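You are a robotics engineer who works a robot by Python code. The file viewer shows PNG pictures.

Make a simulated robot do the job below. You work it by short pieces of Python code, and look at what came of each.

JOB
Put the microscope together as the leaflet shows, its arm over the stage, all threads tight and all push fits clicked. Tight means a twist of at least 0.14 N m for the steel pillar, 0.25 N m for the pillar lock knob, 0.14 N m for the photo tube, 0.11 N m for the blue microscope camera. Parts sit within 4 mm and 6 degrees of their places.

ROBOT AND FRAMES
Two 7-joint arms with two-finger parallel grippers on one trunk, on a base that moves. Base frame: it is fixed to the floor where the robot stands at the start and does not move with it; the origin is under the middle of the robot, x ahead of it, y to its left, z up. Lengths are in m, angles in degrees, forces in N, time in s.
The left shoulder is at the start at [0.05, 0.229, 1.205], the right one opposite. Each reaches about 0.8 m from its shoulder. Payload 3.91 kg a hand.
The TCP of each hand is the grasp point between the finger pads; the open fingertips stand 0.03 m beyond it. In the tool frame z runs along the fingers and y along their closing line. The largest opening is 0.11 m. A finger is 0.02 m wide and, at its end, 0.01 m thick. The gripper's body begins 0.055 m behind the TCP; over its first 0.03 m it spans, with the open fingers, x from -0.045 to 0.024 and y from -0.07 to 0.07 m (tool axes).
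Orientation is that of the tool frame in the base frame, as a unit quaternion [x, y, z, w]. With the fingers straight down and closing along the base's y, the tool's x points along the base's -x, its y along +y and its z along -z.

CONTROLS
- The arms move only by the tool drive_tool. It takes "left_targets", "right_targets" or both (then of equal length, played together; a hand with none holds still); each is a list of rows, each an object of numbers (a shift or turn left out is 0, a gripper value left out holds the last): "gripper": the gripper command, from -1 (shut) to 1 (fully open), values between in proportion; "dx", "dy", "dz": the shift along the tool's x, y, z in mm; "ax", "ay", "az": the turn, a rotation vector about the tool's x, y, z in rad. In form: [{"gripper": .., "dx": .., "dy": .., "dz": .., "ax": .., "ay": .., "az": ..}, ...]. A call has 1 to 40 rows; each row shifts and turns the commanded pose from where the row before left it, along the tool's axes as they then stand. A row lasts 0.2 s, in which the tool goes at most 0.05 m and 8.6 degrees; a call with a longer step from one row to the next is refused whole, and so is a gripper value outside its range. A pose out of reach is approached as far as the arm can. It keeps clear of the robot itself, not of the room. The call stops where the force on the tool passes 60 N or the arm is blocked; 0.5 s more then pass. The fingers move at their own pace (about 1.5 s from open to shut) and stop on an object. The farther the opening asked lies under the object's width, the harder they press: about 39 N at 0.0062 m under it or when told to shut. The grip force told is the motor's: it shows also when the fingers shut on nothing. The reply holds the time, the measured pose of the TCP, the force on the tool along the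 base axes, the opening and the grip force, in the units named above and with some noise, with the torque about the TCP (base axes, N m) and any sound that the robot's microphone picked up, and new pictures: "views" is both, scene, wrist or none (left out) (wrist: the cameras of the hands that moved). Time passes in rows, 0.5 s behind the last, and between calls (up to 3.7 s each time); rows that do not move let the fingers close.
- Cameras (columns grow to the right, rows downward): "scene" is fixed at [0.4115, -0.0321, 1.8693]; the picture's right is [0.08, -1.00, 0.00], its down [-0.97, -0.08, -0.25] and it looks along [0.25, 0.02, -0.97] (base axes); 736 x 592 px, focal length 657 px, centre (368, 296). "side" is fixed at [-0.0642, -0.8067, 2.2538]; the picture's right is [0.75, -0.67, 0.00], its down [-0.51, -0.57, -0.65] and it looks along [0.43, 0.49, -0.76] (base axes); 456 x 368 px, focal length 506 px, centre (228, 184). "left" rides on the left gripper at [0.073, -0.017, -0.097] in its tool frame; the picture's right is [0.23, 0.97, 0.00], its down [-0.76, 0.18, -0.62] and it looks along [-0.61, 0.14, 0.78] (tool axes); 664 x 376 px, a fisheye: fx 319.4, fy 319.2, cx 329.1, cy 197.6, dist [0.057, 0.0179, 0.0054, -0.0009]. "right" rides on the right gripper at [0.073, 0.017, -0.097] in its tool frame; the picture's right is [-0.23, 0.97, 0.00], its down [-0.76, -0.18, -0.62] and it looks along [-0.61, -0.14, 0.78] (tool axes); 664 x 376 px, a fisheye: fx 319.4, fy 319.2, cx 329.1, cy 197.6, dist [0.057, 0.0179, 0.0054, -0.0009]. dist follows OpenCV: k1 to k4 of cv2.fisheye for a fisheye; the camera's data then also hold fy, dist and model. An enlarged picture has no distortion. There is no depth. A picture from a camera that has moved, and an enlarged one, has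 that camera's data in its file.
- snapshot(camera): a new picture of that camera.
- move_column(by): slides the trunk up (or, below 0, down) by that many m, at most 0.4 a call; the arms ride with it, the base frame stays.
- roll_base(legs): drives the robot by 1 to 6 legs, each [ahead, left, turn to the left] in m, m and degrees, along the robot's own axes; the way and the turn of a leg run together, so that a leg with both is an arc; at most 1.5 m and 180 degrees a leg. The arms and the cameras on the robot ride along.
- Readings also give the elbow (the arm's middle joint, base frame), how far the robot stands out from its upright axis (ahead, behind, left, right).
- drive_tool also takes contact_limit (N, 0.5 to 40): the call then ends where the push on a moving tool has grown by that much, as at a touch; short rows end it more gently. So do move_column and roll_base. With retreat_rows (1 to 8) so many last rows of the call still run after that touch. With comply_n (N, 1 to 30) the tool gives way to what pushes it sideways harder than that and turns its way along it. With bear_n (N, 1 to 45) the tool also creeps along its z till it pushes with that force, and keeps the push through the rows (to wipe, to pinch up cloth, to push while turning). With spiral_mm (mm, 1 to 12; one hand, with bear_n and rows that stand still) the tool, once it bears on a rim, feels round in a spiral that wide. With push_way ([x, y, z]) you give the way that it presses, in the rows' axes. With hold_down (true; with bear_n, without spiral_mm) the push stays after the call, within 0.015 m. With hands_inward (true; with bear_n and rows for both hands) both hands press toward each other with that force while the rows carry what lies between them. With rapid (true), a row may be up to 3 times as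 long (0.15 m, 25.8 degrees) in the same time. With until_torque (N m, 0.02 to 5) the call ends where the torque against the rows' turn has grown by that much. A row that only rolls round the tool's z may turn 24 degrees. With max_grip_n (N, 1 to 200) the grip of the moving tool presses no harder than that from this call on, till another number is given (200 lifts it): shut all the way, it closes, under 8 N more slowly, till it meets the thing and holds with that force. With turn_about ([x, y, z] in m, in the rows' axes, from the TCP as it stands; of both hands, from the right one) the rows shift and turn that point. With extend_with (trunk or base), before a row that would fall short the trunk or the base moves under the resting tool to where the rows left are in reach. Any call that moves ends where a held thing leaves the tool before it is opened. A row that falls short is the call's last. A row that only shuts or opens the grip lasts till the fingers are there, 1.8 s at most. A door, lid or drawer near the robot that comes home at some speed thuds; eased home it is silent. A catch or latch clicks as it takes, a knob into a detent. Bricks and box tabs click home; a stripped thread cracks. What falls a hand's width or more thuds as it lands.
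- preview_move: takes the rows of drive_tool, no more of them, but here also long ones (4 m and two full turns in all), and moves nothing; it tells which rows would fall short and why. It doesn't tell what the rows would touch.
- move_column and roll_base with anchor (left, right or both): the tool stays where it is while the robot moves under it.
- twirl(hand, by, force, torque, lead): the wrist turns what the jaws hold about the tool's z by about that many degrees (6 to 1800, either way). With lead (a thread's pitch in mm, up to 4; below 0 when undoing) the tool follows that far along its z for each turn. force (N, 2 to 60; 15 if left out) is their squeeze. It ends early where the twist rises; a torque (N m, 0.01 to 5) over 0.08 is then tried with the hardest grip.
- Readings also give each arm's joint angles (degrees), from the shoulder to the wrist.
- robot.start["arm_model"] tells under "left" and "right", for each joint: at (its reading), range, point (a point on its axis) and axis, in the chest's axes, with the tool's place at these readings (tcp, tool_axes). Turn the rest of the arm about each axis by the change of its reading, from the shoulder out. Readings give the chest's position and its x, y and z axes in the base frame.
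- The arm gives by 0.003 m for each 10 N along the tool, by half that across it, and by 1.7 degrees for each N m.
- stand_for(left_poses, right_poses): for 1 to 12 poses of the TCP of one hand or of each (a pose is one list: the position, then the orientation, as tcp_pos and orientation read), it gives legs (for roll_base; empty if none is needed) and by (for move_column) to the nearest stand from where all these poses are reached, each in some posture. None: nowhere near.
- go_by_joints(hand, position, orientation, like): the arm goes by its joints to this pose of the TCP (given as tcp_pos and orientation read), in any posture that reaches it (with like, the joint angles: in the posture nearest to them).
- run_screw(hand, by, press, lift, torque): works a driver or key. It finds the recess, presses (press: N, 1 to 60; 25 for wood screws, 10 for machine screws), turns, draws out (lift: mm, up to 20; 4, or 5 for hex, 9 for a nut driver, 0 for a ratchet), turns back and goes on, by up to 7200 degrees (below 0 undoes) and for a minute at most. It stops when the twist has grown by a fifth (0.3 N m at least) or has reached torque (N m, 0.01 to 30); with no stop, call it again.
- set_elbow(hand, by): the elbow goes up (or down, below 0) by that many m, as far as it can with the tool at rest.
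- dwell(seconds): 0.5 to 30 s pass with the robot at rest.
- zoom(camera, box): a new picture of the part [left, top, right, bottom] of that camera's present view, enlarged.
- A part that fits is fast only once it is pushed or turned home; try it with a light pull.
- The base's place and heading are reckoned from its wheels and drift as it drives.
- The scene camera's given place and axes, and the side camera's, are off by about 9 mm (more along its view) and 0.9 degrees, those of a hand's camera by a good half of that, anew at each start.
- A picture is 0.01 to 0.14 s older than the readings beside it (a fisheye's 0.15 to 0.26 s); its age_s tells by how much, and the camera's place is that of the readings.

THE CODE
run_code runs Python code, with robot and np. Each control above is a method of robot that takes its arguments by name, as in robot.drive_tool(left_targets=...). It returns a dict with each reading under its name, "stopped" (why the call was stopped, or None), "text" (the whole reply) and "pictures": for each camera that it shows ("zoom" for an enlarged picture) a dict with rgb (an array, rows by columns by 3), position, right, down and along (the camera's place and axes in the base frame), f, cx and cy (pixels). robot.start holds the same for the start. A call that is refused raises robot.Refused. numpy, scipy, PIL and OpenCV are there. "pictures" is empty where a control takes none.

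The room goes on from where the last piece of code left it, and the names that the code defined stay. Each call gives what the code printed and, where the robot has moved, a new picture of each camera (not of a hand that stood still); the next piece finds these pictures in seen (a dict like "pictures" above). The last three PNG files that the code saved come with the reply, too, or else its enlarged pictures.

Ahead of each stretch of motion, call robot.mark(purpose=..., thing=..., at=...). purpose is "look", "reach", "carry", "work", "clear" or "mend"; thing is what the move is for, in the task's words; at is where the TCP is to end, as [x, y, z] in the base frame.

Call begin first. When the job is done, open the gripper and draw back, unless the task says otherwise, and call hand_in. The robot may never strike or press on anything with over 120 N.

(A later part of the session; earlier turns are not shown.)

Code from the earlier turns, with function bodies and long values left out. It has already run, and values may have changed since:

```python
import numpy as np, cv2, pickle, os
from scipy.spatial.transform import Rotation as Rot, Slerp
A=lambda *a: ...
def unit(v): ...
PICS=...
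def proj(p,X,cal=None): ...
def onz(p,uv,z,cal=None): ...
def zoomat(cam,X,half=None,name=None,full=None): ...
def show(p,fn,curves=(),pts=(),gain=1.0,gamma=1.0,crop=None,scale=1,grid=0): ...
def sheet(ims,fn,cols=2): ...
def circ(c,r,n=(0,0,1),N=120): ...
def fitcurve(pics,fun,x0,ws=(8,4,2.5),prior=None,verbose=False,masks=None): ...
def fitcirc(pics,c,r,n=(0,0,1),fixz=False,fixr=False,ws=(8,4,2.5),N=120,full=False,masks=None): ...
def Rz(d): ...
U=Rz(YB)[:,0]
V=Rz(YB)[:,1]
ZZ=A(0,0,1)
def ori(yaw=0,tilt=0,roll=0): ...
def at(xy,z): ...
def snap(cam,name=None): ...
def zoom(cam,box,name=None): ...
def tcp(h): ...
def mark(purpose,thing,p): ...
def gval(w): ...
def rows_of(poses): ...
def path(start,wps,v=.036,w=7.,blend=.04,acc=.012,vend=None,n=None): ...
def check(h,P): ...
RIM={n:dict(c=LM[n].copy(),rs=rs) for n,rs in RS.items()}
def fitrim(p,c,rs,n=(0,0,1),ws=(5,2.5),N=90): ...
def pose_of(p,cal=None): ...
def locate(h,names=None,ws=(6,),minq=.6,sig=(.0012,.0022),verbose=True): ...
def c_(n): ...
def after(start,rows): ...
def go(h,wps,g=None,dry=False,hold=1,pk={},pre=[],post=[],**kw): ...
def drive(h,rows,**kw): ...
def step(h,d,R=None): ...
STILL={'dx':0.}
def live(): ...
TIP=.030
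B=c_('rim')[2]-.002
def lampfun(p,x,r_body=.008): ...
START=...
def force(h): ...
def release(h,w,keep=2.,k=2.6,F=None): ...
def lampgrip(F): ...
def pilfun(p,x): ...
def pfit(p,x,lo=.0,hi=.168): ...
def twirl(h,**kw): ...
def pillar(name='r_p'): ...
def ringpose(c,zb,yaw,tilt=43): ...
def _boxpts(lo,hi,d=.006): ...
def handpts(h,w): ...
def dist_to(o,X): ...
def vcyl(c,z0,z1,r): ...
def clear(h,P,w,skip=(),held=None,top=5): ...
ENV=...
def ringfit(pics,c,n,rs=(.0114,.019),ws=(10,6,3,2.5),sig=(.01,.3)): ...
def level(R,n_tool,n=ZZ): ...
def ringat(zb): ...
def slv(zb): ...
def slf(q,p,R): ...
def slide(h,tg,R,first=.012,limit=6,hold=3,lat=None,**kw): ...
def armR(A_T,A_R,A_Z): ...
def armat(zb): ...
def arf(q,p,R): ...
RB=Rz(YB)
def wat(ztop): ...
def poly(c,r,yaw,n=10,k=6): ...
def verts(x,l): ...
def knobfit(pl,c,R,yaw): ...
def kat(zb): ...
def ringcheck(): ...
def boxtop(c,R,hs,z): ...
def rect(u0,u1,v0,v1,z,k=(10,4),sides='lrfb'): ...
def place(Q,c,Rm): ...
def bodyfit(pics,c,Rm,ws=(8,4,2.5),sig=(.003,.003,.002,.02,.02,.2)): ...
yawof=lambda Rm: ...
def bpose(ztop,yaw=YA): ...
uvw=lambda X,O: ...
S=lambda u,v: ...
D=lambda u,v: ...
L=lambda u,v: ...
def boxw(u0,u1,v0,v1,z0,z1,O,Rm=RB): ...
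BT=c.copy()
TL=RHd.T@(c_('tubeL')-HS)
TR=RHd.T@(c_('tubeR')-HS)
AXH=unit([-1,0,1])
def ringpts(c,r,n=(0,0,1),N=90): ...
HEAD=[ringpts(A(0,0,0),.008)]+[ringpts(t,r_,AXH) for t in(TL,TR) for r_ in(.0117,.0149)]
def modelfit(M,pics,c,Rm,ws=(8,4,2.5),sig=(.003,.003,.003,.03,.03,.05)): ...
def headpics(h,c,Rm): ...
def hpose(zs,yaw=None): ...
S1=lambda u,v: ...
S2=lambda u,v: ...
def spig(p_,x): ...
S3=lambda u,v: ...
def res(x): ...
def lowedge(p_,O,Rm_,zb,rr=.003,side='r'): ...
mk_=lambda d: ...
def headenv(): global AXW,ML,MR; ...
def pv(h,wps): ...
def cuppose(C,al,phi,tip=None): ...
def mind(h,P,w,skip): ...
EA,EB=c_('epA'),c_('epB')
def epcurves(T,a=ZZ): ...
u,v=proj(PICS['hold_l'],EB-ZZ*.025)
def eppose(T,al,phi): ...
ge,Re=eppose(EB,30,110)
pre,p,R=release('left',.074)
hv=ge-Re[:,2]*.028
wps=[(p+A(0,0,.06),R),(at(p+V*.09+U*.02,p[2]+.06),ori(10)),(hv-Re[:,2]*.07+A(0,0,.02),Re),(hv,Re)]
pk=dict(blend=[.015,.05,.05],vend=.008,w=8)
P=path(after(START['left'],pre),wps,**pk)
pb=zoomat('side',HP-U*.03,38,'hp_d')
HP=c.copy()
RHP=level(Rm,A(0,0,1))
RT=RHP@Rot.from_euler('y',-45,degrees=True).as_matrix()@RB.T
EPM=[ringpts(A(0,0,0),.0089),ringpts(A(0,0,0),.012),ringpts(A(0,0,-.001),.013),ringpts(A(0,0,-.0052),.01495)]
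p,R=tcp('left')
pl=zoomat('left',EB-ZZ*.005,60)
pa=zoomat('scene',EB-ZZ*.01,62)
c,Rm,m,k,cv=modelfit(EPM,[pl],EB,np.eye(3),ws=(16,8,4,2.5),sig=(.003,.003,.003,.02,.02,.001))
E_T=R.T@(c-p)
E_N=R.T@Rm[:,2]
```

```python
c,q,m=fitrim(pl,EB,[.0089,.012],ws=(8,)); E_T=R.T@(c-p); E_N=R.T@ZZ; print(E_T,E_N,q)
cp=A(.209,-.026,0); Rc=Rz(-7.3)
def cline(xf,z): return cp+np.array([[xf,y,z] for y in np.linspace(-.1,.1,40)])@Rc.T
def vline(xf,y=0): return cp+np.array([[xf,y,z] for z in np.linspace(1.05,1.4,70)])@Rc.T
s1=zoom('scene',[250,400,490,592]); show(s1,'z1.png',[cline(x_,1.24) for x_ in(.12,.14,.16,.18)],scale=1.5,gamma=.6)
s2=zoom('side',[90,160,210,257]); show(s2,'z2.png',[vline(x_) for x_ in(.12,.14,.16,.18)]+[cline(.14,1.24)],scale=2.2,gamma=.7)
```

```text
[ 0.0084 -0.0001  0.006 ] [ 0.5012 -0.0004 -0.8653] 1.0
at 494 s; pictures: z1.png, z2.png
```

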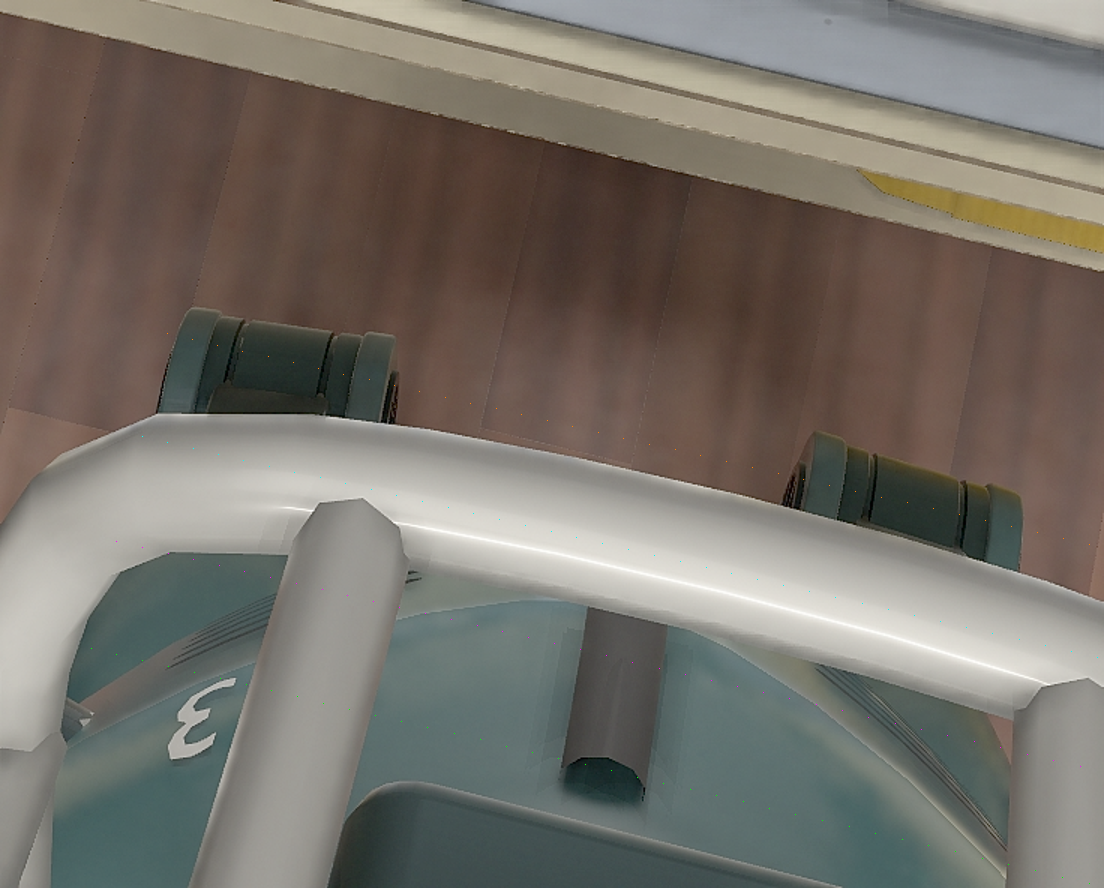

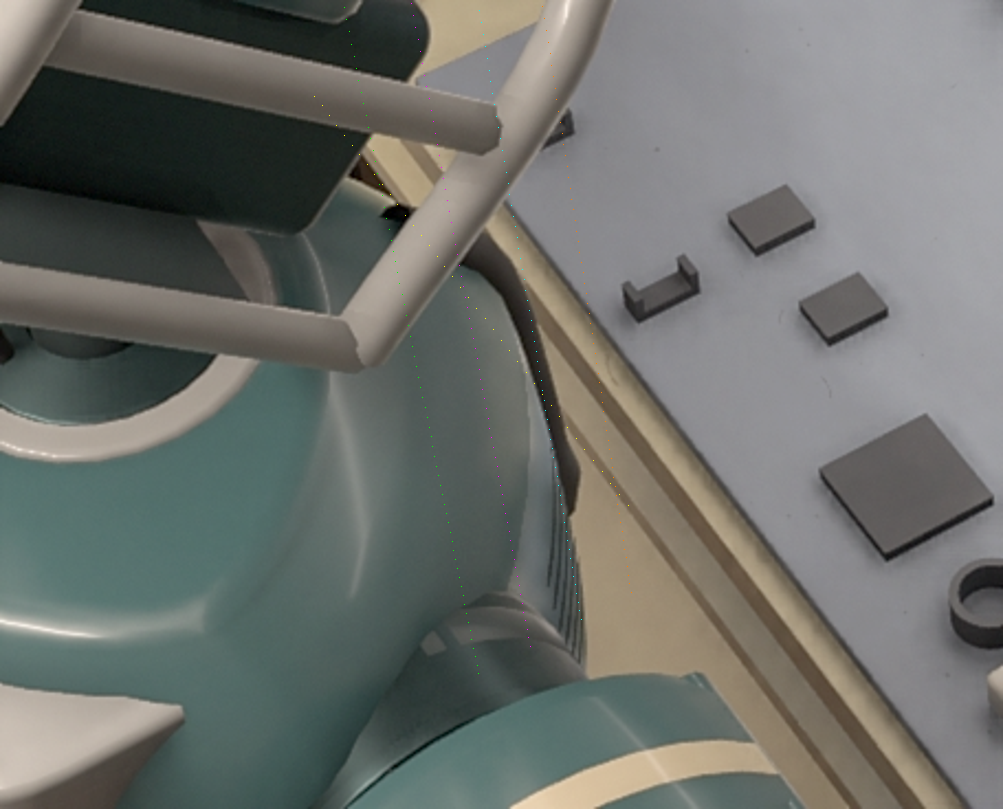

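```python
ENV['chest']=vcyl(cp+Rc@A(.02,0,0),.95,1.36,.15); ENV['strip']=vcyl(cp+Rc@A(.155,0,0),1.05,1.32,.015)
RIM['epB']['gone']=True; ENV.pop('epB',None)
def mixR(Ra,Rb_,t): return Ra@Rot.from_rotvec(t*Rot.from_matrix(Ra.T@Rb_).as_rotvec()).as_matrix()
def tubeR_(al,phi2,N): return level(RT@Rz(phi2)@ori(0,-al),N,AXW)
def heldep(): return np.concatenate([circ(E_T-E_N*d,r_,E_N,24) for d,r_ in((0,.013),(.006,.015),(.032,.015),(.045,.0115),(.056,.0115))])
def epplan(M,phi2,side=.12,up=.05):
    Ri=tubeR_(30,phi2,E_N); F=E_T-E_N*.056; p,R=tcp('left')
    hv=M+AXW*.005-Ri@F; Rm_=mixR(R,Ri,.7)
    wps=[(p+A(0,0,.07),R),(M+V*side+ZZ*up-U*.005-Rm_@F,Rm_),(hv+AXW*.006+ZZ*.010,Ri),(hv,Ri)]
    return wps,Ri,hv
for phi2 in(0,15,30):
    wps,Ri,hv=epplan(MR,phi2); pk=dict(blend=[.05,.06,.012],vend=.006)
    P=path(tcp('left'),wps,**pk); print(phi2,len(P),clear('left',P,.03,held=heldep(),top=7,skip=('mat',))); print('  ',check('left',P),robot.preview_move(left_targets=rows_of(P))['text'][:200], 'wrist',hv-Ri[:,2]*.19)
```

```text
0 28 clear: tubeR 5 (held@27), head 26 (held@27), tubeL 26 (held@22.5), headP 35 (held@27), leaflet 39 (finger@0), chest 43 (camera@23), hholder 45 (finger@0)
   model: margin 21 err 0.0 elbow z>=1.14 q=[126.  -2. -94. 101. -71.  81. -81.] every row is in reach wrist [ 0.4654 -0.1561  1.3377]
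15 27 clear: tubeR 5 (held@26), head 26 (held@26), tubeL 26 (held@21.5), headP 35 (held@26), leaflet 39 (finger@0), chest 45 (camera@22), hholder 45 (finger@0)
   model: margin 24 err 0.0 elbow z>=1.14 q=[122.   3. -92. 107. -76.  76. -66.] every row is in reach wrist [ 0.4675 -0.1288  1.3352]
30 26 clear: tubeR 5 (held@25), head 26 (held@25), tubeL 26 (held@21), headP 35 (held@25), chest 38 (wrist@22), leaflet 39 (finger@0), hholder 45 (finger@0)
   model: margin 21 err 0.0 elbow z>=1.14 q=[119.   7. -90. 113. -83.  72. -50.] every row is in reach wrist [ 0.4644 -0.1024  1.3277]
at 494 s; pictures: scene, side
```

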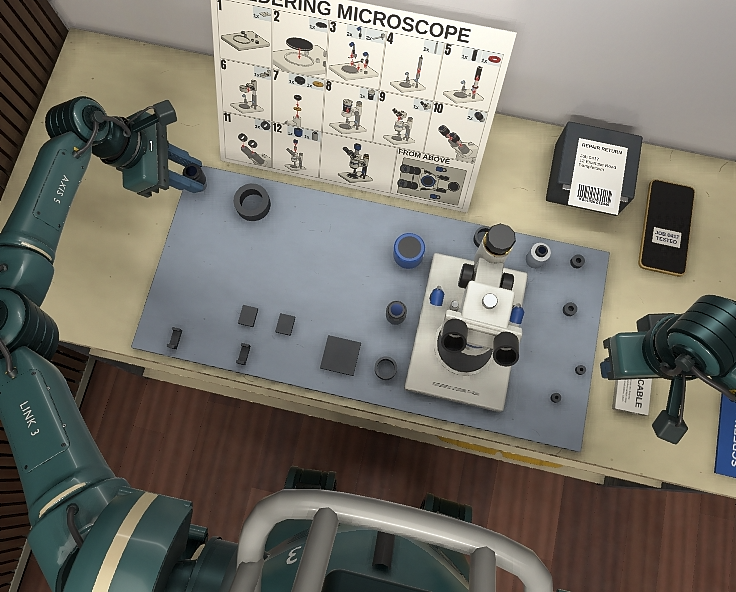

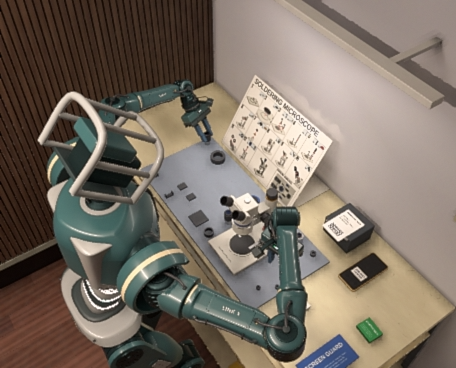

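```python
wps,Ri,hv=epplan(MR,15)
mark('carry','eyepiece',hv-AXW*.029)
r=go('left',wps,hold=4,pk=pk)
o=locate('left',[n for n in live() if n!='MR'],ws=(8,))
def epshow(M,tag=''):
    p,R=tcp('left'); T=p+R@E_T; a=R@E_N
    pl=zoomat('left',T,60); c,q,m=fitrim(pl,T,[.0089,.012],a,ws=(8,)); print('in hand shift mm',(R.T@(c-T)*1000).round(2),round(q,2))
    f=c-a*.056; d=f-M; Vh=RHP[:,1]; Wh=np.cross(AXW,Vh); print('foot: along %.1f  V %.2f  W %.2f mm; lean V %.4f W %.4f'%(d@AXW*1000,d@Vh*1000,d@Wh*1000,a@Vh,a@Wh))
    pd=zoomat('side',M+AXW*.025,38,'e_d'); ps=zoomat('scene',M+AXW*.025,62,'e_s')
    cv=[circ(c,.012,a),circ(c-a*.032,.015,a),circ(c-a*.055,.0115,a),circ(M,.0149,AXW),circ(M,.0117,AXW)]
    show(pl,'z1.png',cv,gamma=.6,scale=1.1); show(pd,'z2.png',cv,gamma=.6,crop=(118,84,338,284),scale=4.5); show(ps,'z3.png',cv,gamma=.6,scale=1.3)
    return c,a
c,a=epshow(MR)
```

```text
t=499.7 left p=[ 0.5141 -0.1621  1.1538] raw-p=[ 1.2 -1.3 -0.4] rd-p=[ 1.5 -1.7 -0.1] z=[ 0.239 -0.172 -0.956] F=[-1.0, -0.5, -0.7] T=[0.03, 0.0, 0.02] open=0.0296 grip=38.5 q=[112, 2, -83, 106, -84, 88, -64] {'mean force': [-0.12, -0.02, -0.77]}
located left by ['epA', 'cupA', 'clip2h', 'hstudP'] res mm [0.09 0.05 0.02 0.03] tcp [ 0.5162 -0.1635  1.1533] shift [ 1.  -0.1 -0. ] rot [ 0.06 -0.03 -0.13]
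in hand shift mm [ 0.03 -0.01  0.02] 0.98
foot: along 2.8  V -1.17  W -1.18 mm; lean V -0.0010 W -0.0055
at 500 s; pictures: scene, left, side, z1.png, z2.png, z3.png
```

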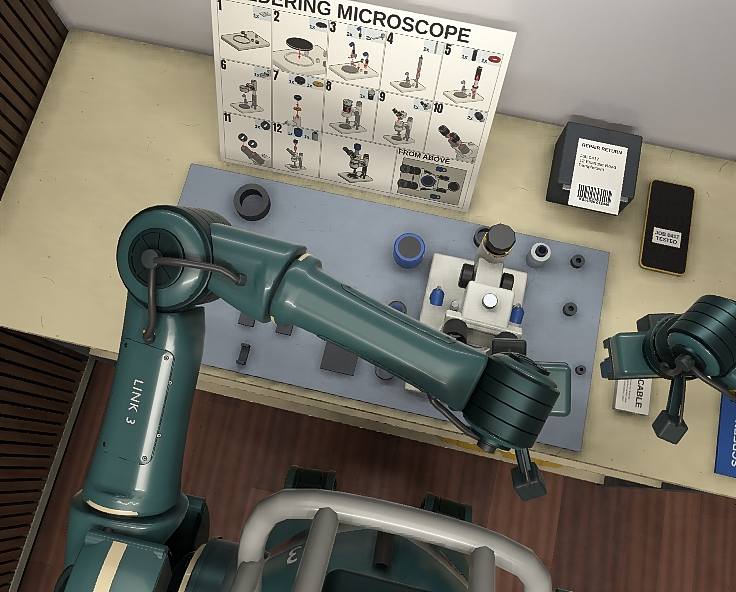

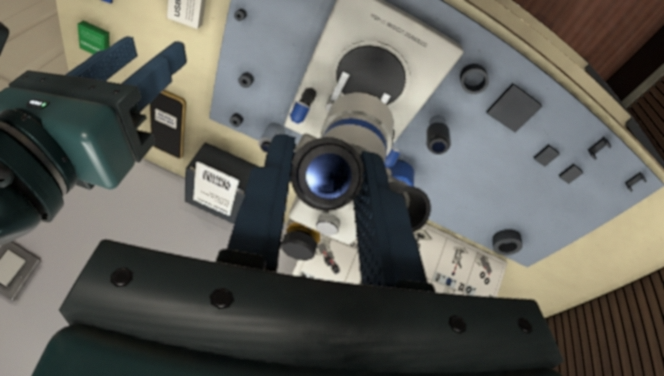

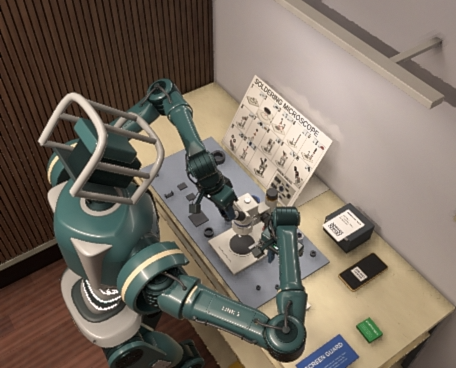

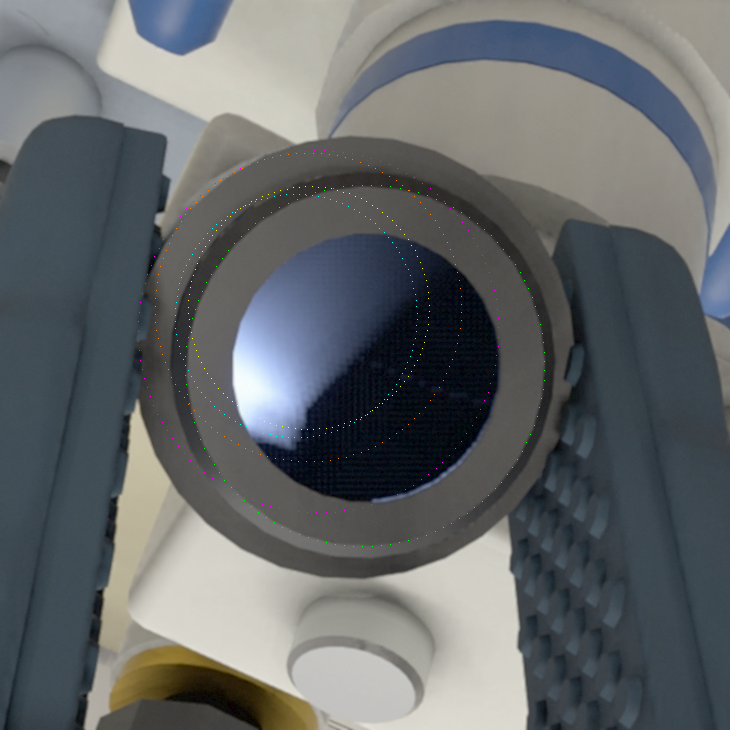

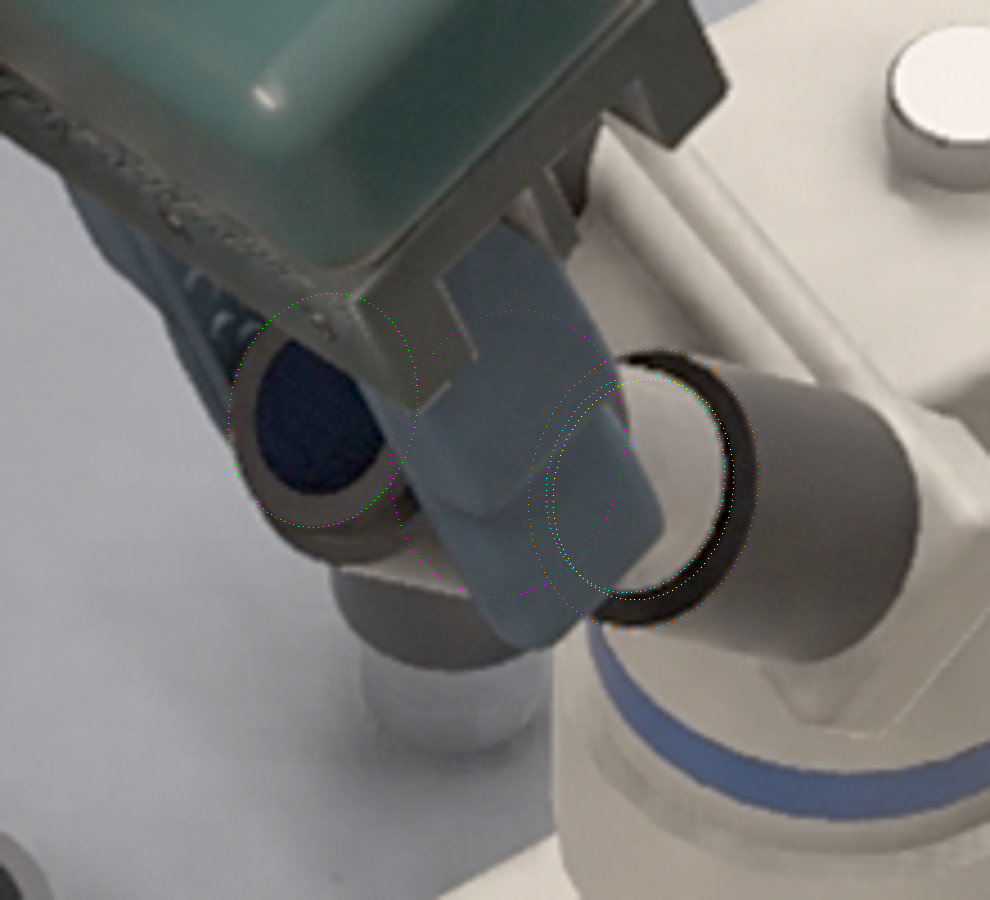

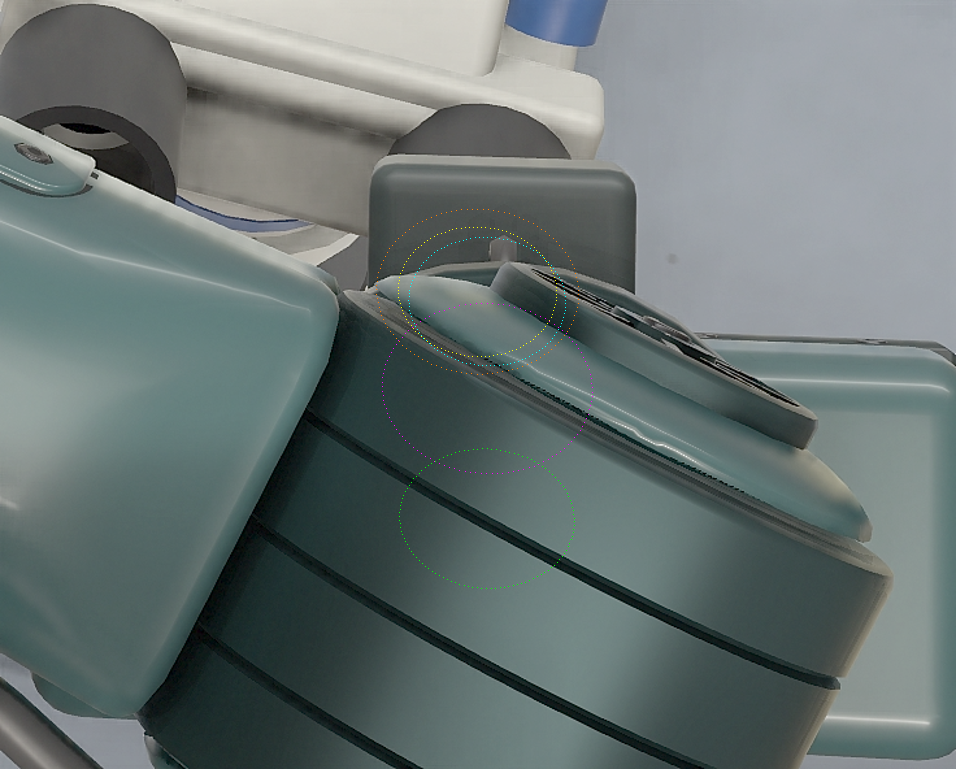

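```python
def report(r): print({k:v for k,v in r.items() if not k.startswith(('left','right','chest','pictures','text','robot','stands','trunk','stopped in'))})
def slidein(h,seat,R,axis,first=.008,over=.0054,limit=15,lead=.0005,big=.003,hold=3):
    p,_=tcp(h); axis=unit(axis); e=A(seat)-p; d=e@axis; lat=e-d*axis; dt=R.T@axis; mk_=lambda x:dict(dx=dt[0]*x*1000,dy=dt[1]*x*1000,dz=dt[2]*x*1000)
    n1=int(round(first/.002)); D=d-lead-n1*.002; n2=max(1,int(np.ceil(D/big))); n3=int(np.ceil(over/.002))
    r=drive(h,[step(h,lat+lead*axis,R),STILL]+[mk_(.002)]*n1+[mk_(D/n2)]*n2+[mk_(over/n3)]*n3+[STILL]*hold,contact_limit=limit); report(r); return r
seat=MR+AXW*.032-Ri@E_T
mark('work','eyepiece',seat)
r=slidein('left',seat,Ri,-AXW)
o=locate('left',[n for n in live() if n!='MR'],ws=(8,))
c,a=epshow(MR)
```

```text
t=503.7 left p=[ 0.5347 -0.1652  1.1326] raw-p=[0. 0. 0.] rd-p=[-0.2 -0.   0.4] z=[ 0.249 -0.171 -0.953] F=[-5.0, 0.7, 8.8] T=[0.09, 0.02, 0.06] open=0.0296 grip=39.2 q=[109, 3, -86, 105, -87, 86, -66] {'mean force': [-5.2, 0.87, 8.34]}
{'stopped': None, 'time_s': 503.7, 'stops so far': 1}
located left by ['epA', 'cupA', 'hstudP'] res mm [0.18 0.14 0.04] tcp [ 0.5347 -0.1661  1.1326] shift [-0.  -0.9 -0. ] rot [-0.01 -0.02 -0.15]
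in hand shift mm [ 0.03 -0.01  0.01] 0.98
foot: along -25.2  V -0.52  W -0.29 mm; lean V -0.0027 W 0.0051
at 504 s; pictures: scene, left, side, z1.png, z2.png, z3.png
```

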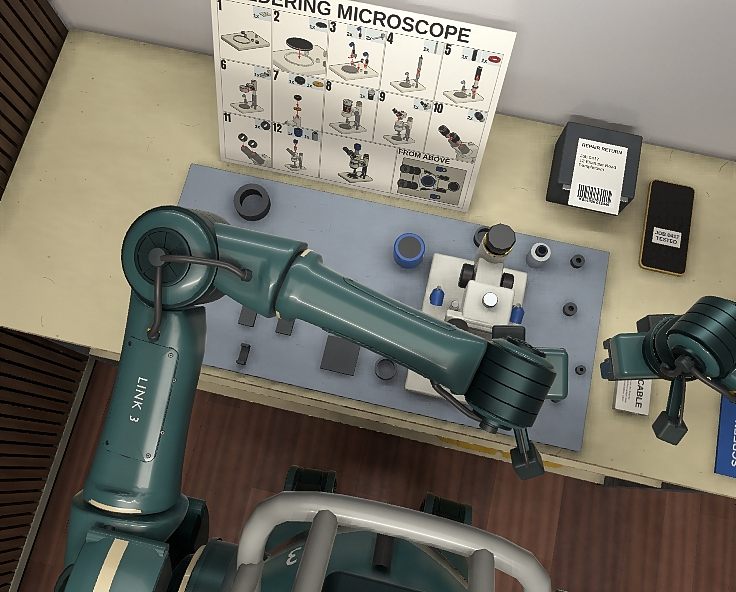

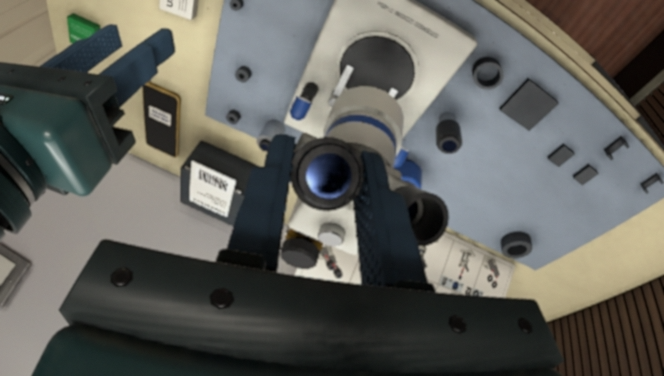

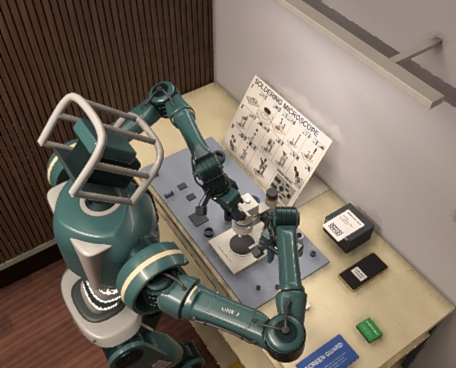

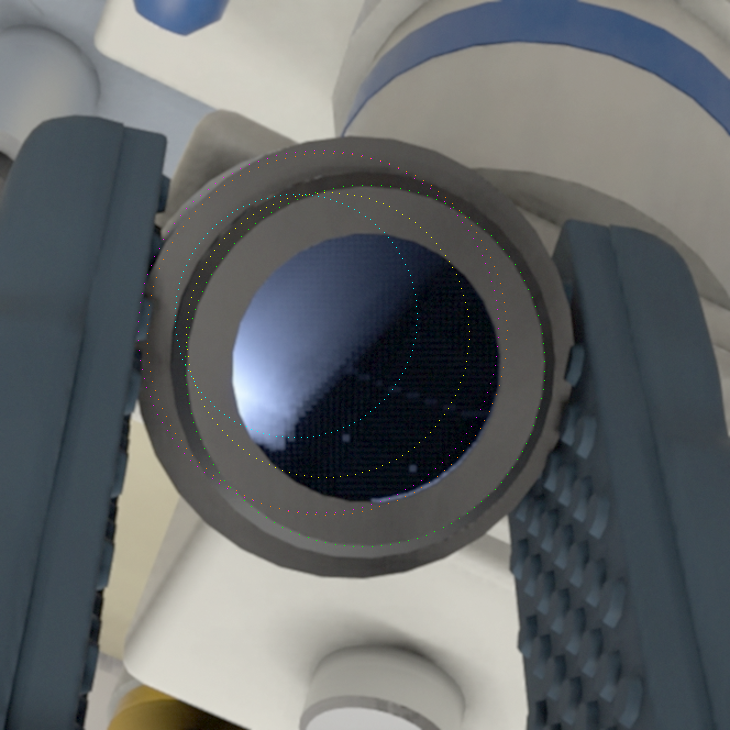

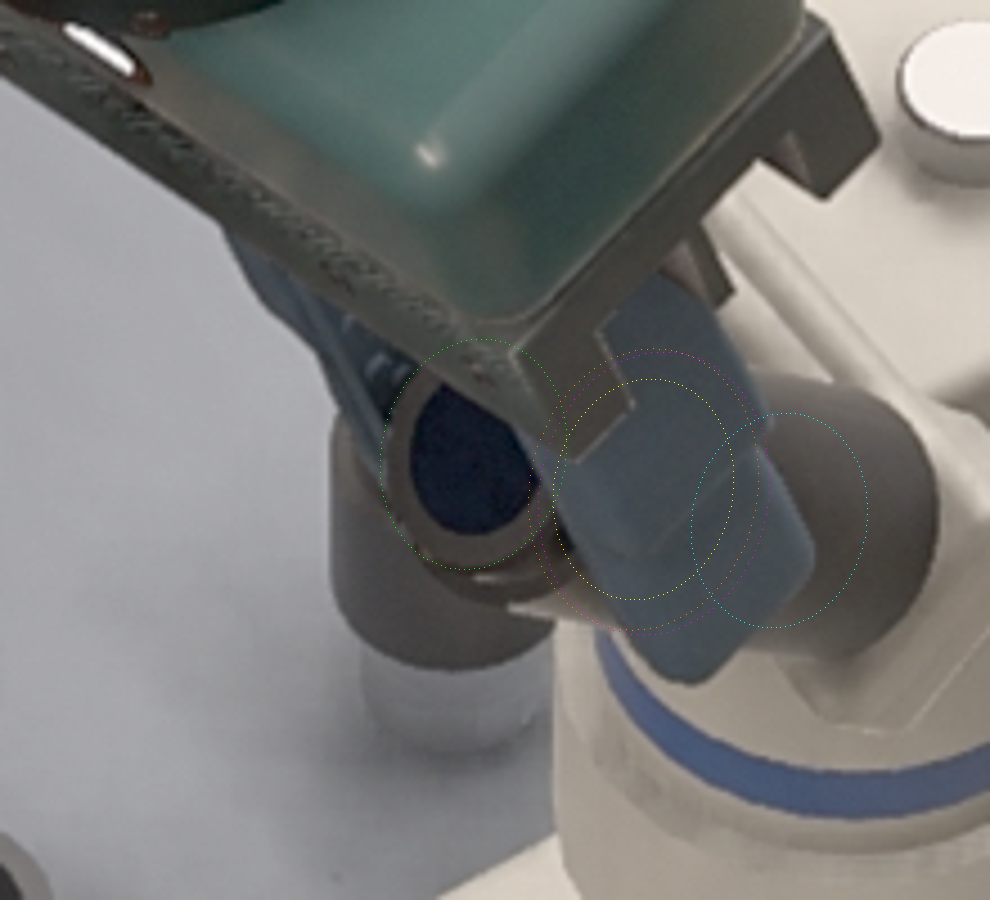

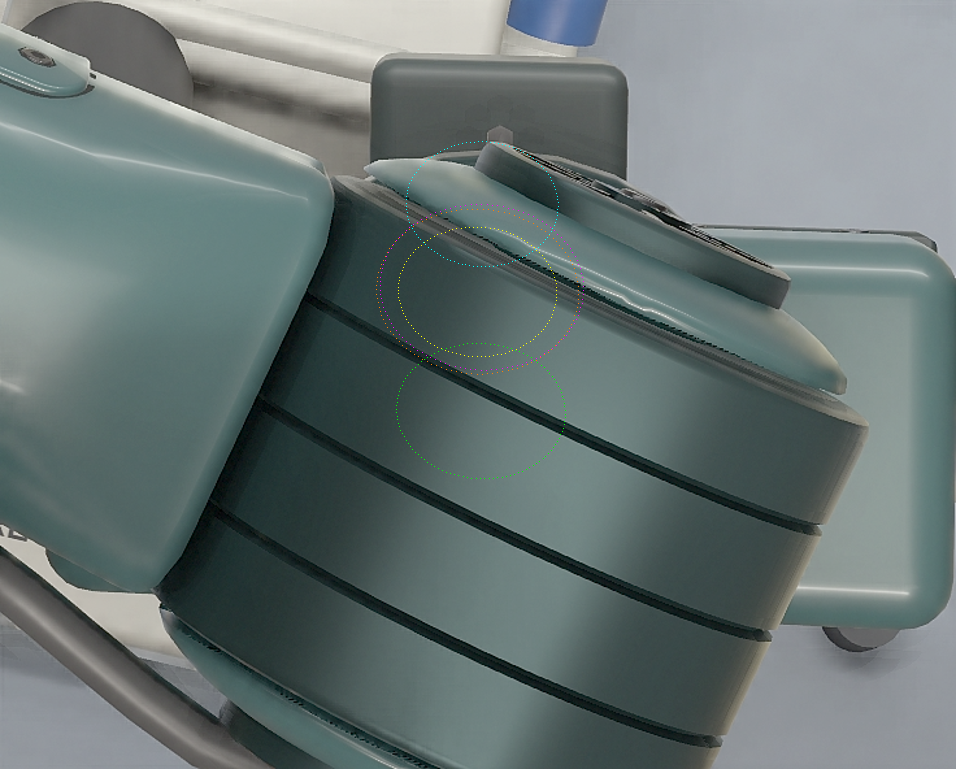

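```python
HEADL=[ringpts(A(0,0,0),.008)]*2+[ringpts(TL,r_,AXH) for r_ in(.0117,.0149)]
o=locate('left',[n for n in live() if n not in('MR','ML','hstudP')],ws=(8,))
c,a=epshow(MR)
pp=[zoomat('left',HP,56),zoomat('left',ML,56),zoomat('scene',HP,62),zoomat('side',HP,38)]
ch,Rm,m,k,cv=modelfit(HEADL,pp,HP,RHP,ws=(14,8,4,2.5),sig=(.003,.003,.001,.005,.005,.05)); print('head',uvw(ch,HP),Rm[:,2],yawof(Rm),m,k)
M2=ch+Rm@TR; print('mouth moved',uvw(M2,MR),'top over mouth',(c-M2)@AXW*1000)
sheet([show(q,None,[cv],gamma=.6) for q in pp],'z1.png',2)
show(snap('right'),'z2.png',[circ(MR,.015,AXW)],scale=1.5)
```

```text
located left by ['epA', 'cupA'] res mm [0.11 0.12] tcp [ 0.5347 -0.1664  1.1331] shift [-0.1 -1.3  0.5] rot [ 0.02  0.02 -0.13]
in hand shift mm [ 0.03 -0.02  0.02] 0.98
foot: along -24.9  V -0.82  W -0.60 mm; lean V -0.0032 W 0.0043
head [ 1.5  0.1 -0.5] [-0.0085 -0.0004  1.    ] -0.8991206391309845 0.2 799
mouth moved [ 1.9 -0.9 -1. ] top over mouth 33.202005916339346
at 504 s; pictures: z3.png, z1.png, z2.png
```

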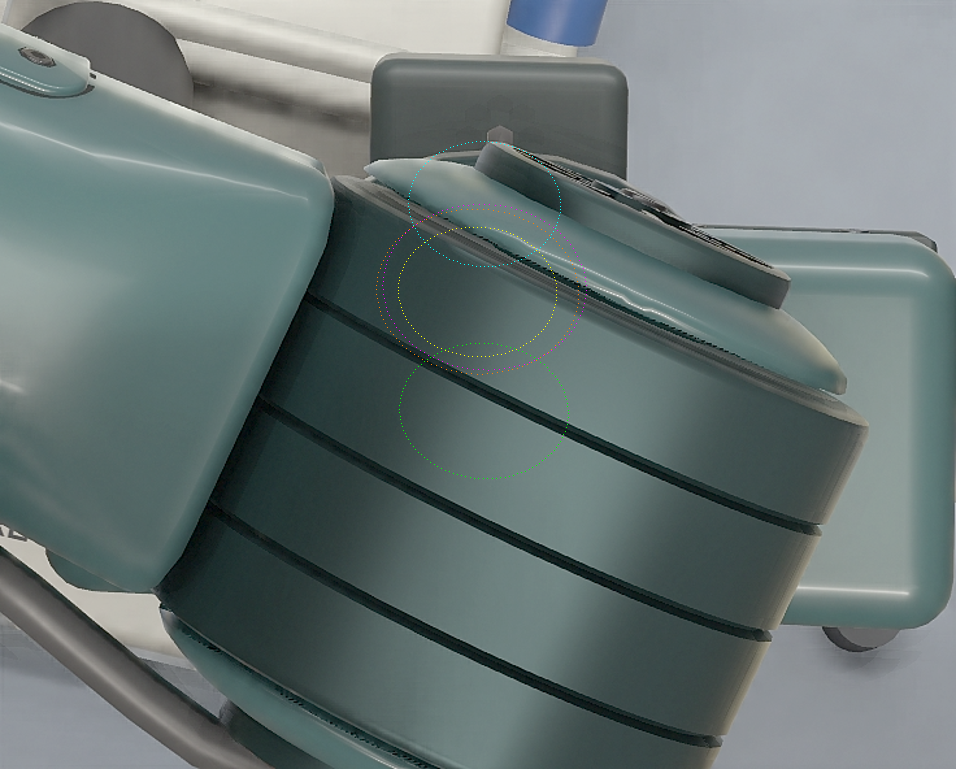

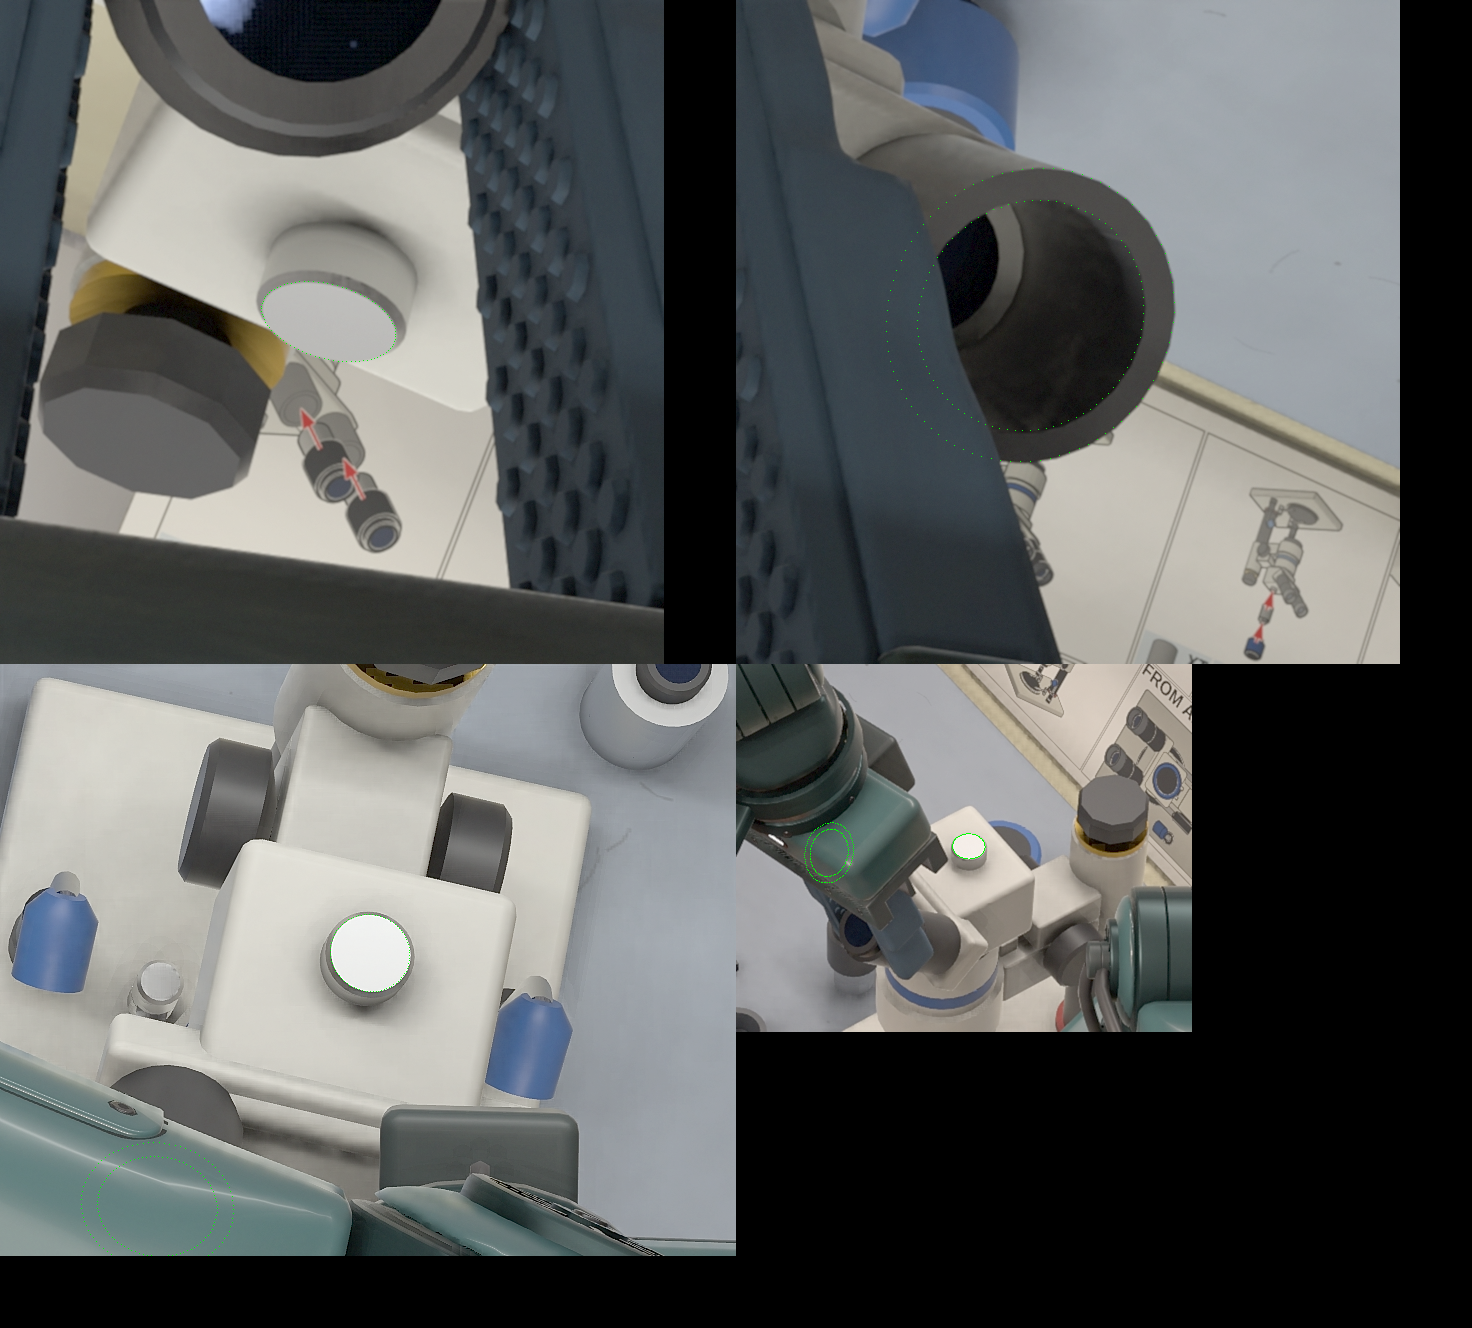

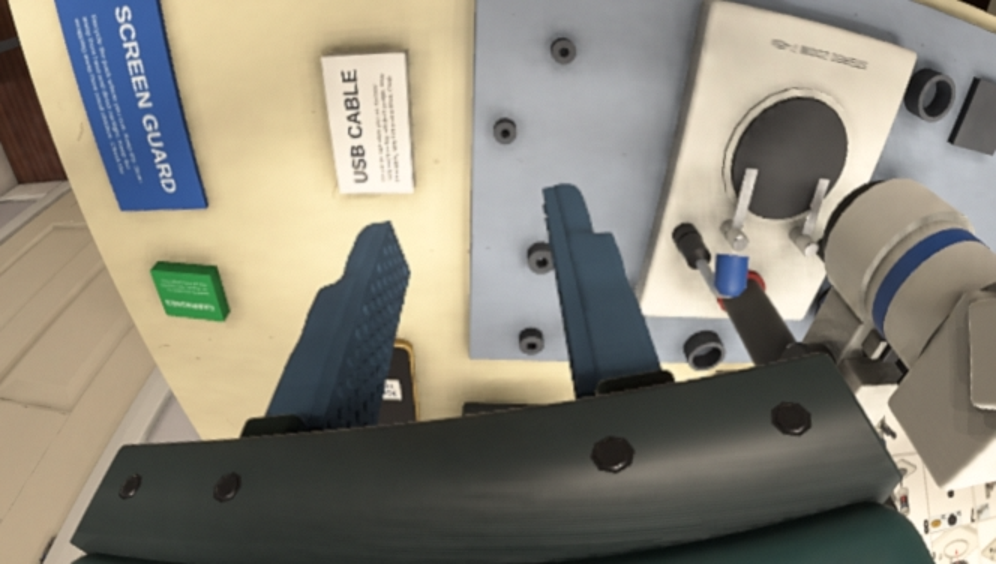

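```python
def shift(p0,p1,X,half=35):
    u0=proj(p0,X); u1=proj(p1,X); g0=cv2.cvtColor(p0['rgb'],cv2.COLOR_RGB2GRAY).astype(np.float32); g1=cv2.cvtColor(p1['rgb'],cv2.COLOR_RGB2GRAY).astype(np.float32)
    a=cv2.getRectSubPix(g0,(2*half,2*half),tuple(u0)); b=cv2.getRectSubPix(g1,(2*half+40,2*half+40),tuple(u1)); M=cv2.matchTemplate(b,a,cv2.TM_CCOEFF_NORMED); j,i=np.unravel_index(M.argmax(),M.shape)
    sub=lambda m:(m[0]-m[2])/(2*(m[0]-2*m[1]+m[2])); uv=u1+[i-20+sub(M[j,i-1:i+2]),j-20+sub(M[j-1:j+2,i])]
    return uvw(onz(p1,uv,X[2]),X)[:2],round(float(M.max()),2)
p0=PICS['rib_s']; p1=zoom('scene',p0['box'])
for nm,uv,z in(('back left corner',(56,125),B),('back right corner',(595,238),B),('knob',(445,80),B+.195)):
    print(nm,shift(p0,p1,onz(p0,uv,z)))
# the eyepiece's shoulder, from earlier side-on pictures
for nm in('l_head','hold_l'):
    p_=PICS[nm]; T=fitrim(p_,EB,[.0089,.012],ws=(5,2.5))[0]; t=pose_of(p_)[0]
    def fun(x):
        P,Tn=ringpts(T-ZZ*x[0],.01495,N=120); mk=((P-T)[:,:2]@unit((t-T)[:2]))>.006; return P[mk],Tn[mk]
    print(nm,fitcurve([p_],fun,[.032],(6,3,2.5))[:3])
pe=zoomat('side',EA-ZZ*.028,38); show(pe,'z1.png',[circ(EA,.012),circ(EA-ZZ*.032,.015),circ(EA-ZZ*.055,.0115)],crop=(178,120,278,250),scale=7,gamma=.6)
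pe=zoomat('side',MR,38); show(pe,'z2.png',crop=(168,134,288,244),scale=8,gamma=.5)
```

```text
back left corner (array([ 0., -0.]), 1.0)
back right corner (array([ 0., -0.]), 1.0)
knob (array([-0.2, -0.1]), 0.99)
l_head (array([0.0323]), 0.1269267792853694, 44)
hold_l (array([0.0321]), 0.16645111239463056, 45)
at 504 s; pictures: z1.png, z2.png
```

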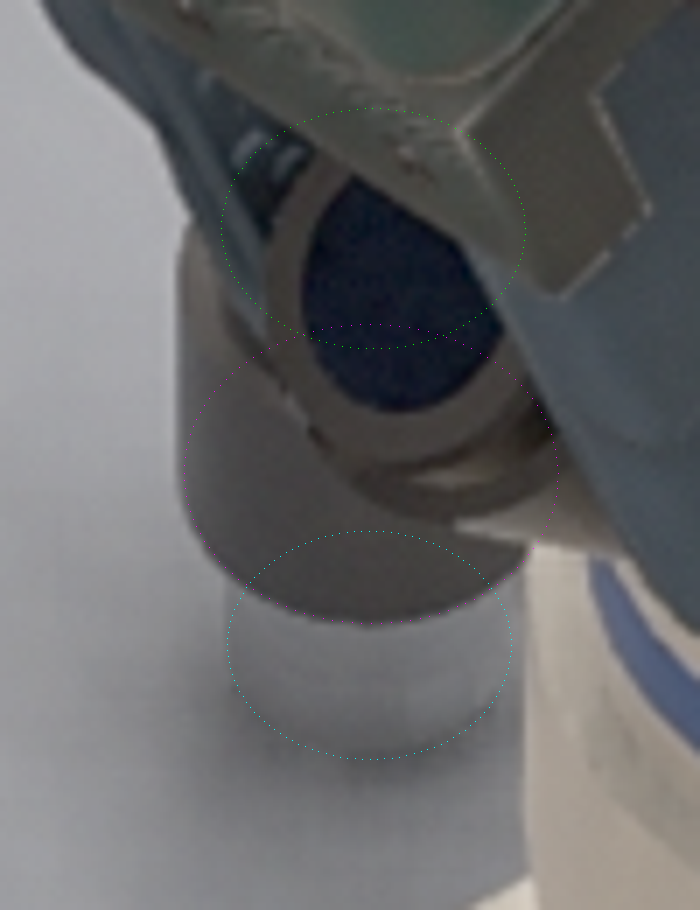

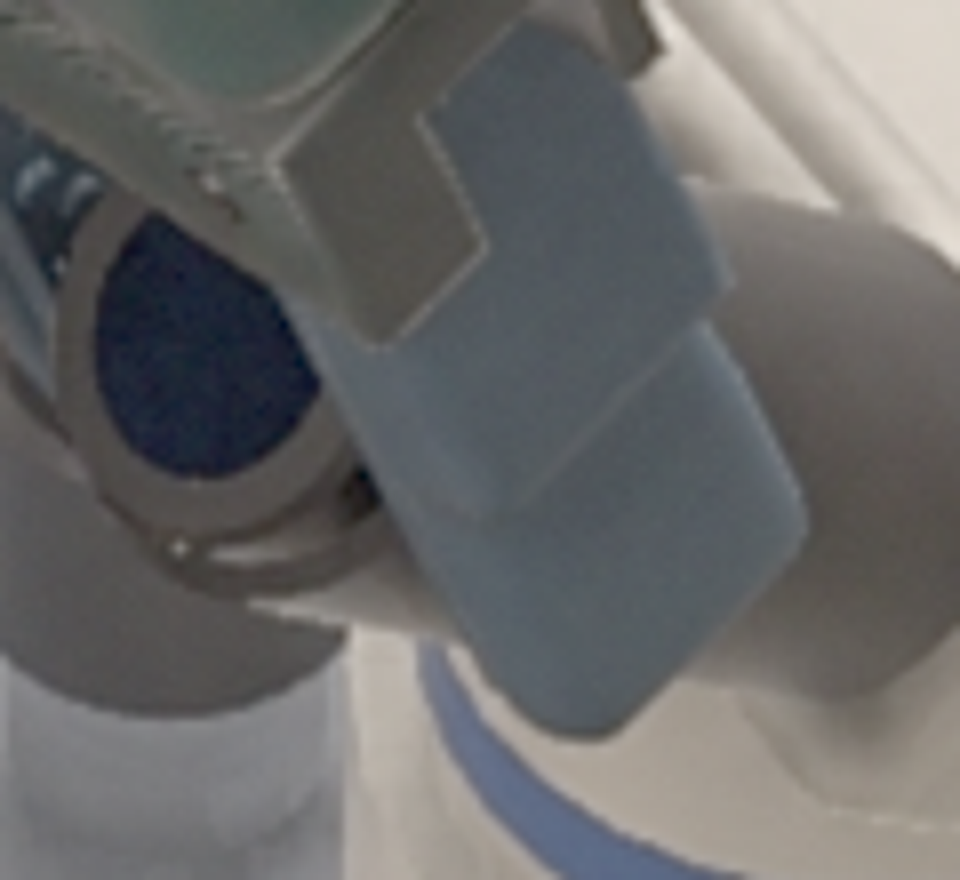

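```python
p,R=tcp('left'); dt=R.T@(-AXW); mk_=lambda d:dict(dx=dt[0]*d,dy=dt[1]*d,dz=dt[2]*d)
r=drive('left',[mk_(1.8)]*2+[STILL]*3,contact_limit=15); report(r)
o=locate('left',[n for n in live() if n not in('MR','ML','hstudP')],ws=(8,))
c,a=epshow(MR)
pp=[zoomat('left',HP,56),zoomat('left',ML,56),zoomat('scene',HP,62),zoomat('side',HP,38)]
ch,Rm,m,k,cv=modelfit(HEADL,pp[:2],HP,RHP,ws=(14,8,4,2.5),sig=(.003,.003,.001,.005,.005,.05)); print('head',uvw(ch,HP),Rm[:,2],yawof(Rm),m,k)
M2=ch+Rm@TR; print('mouth moved',uvw(M2,MR),'top over mouth',(c-M2)@AXW*1000)
ch,Rm,m,k,cv=modelfit(HEADL,pp,HP,RHP,ws=(14,8,4,2.5),sig=(.003,.003,.001,.005,.005,.05)); print('head',uvw(ch,HP),Rm[:,2],yawof(Rm),m,k)
M2=ch+Rm@TR; print('mouth moved',uvw(M2,MR),'top over mouth',(c-M2)@AXW*1000)
p1=zoom('scene',p0['box']); print(shift(p0,p1,onz(p0,(56,125),B)))
```

```text
t=504.9 left p=[ 0.5348 -0.1655  1.1326] raw-p=[0. 0. 0.] rd-p=[-0.2 -0.1  0.4] z=[ 0.248 -0.171 -0.953] F=[-10.5, 0.6, 12.0] T=[0.14, 0.07, 0.12] open=0.0296 grip=38.5 q=[109, 3, -86, 105, -87, 86, -67] {'mean force': [-9.76, 1.03, 12.38]}
{'stopped': None, 'time_s': 504.9, 'stops so far': 1}
located left by ['epA', 'cupA'] res mm [0.1  0.11] tcp [ 0.5347 -0.1667  1.1331] shift [-0.1 -1.2  0.5] rot [ 0.01  0.02 -0.12]
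in hand shift mm [ 0.03 -0.02  0.02] 0.97
foot: along -24.9  V -1.18  W -0.68 mm; lean V -0.0026 W 0.0033
head [ 1.2 -0.2 -0.2] [-0.0048 -0.0009  1.    ] -0.5777296719052849 0.3 306
mouth moved [ 1.8 -1.5 -0.5] top over mouth 32.824064398915866
head [ 1.5 -0.1 -0.4] [-0.0092 -0.0014  1.    ] -0.7987765693884654 0.21 810
mouth moved [ 2.  -1.2 -1. ] top over mouth 33.29388509517962
(array([ 0.1, -0.1]), 1.0)
at 505 s; pictures: scene, side, z1.png, z2.png, z3.png
```

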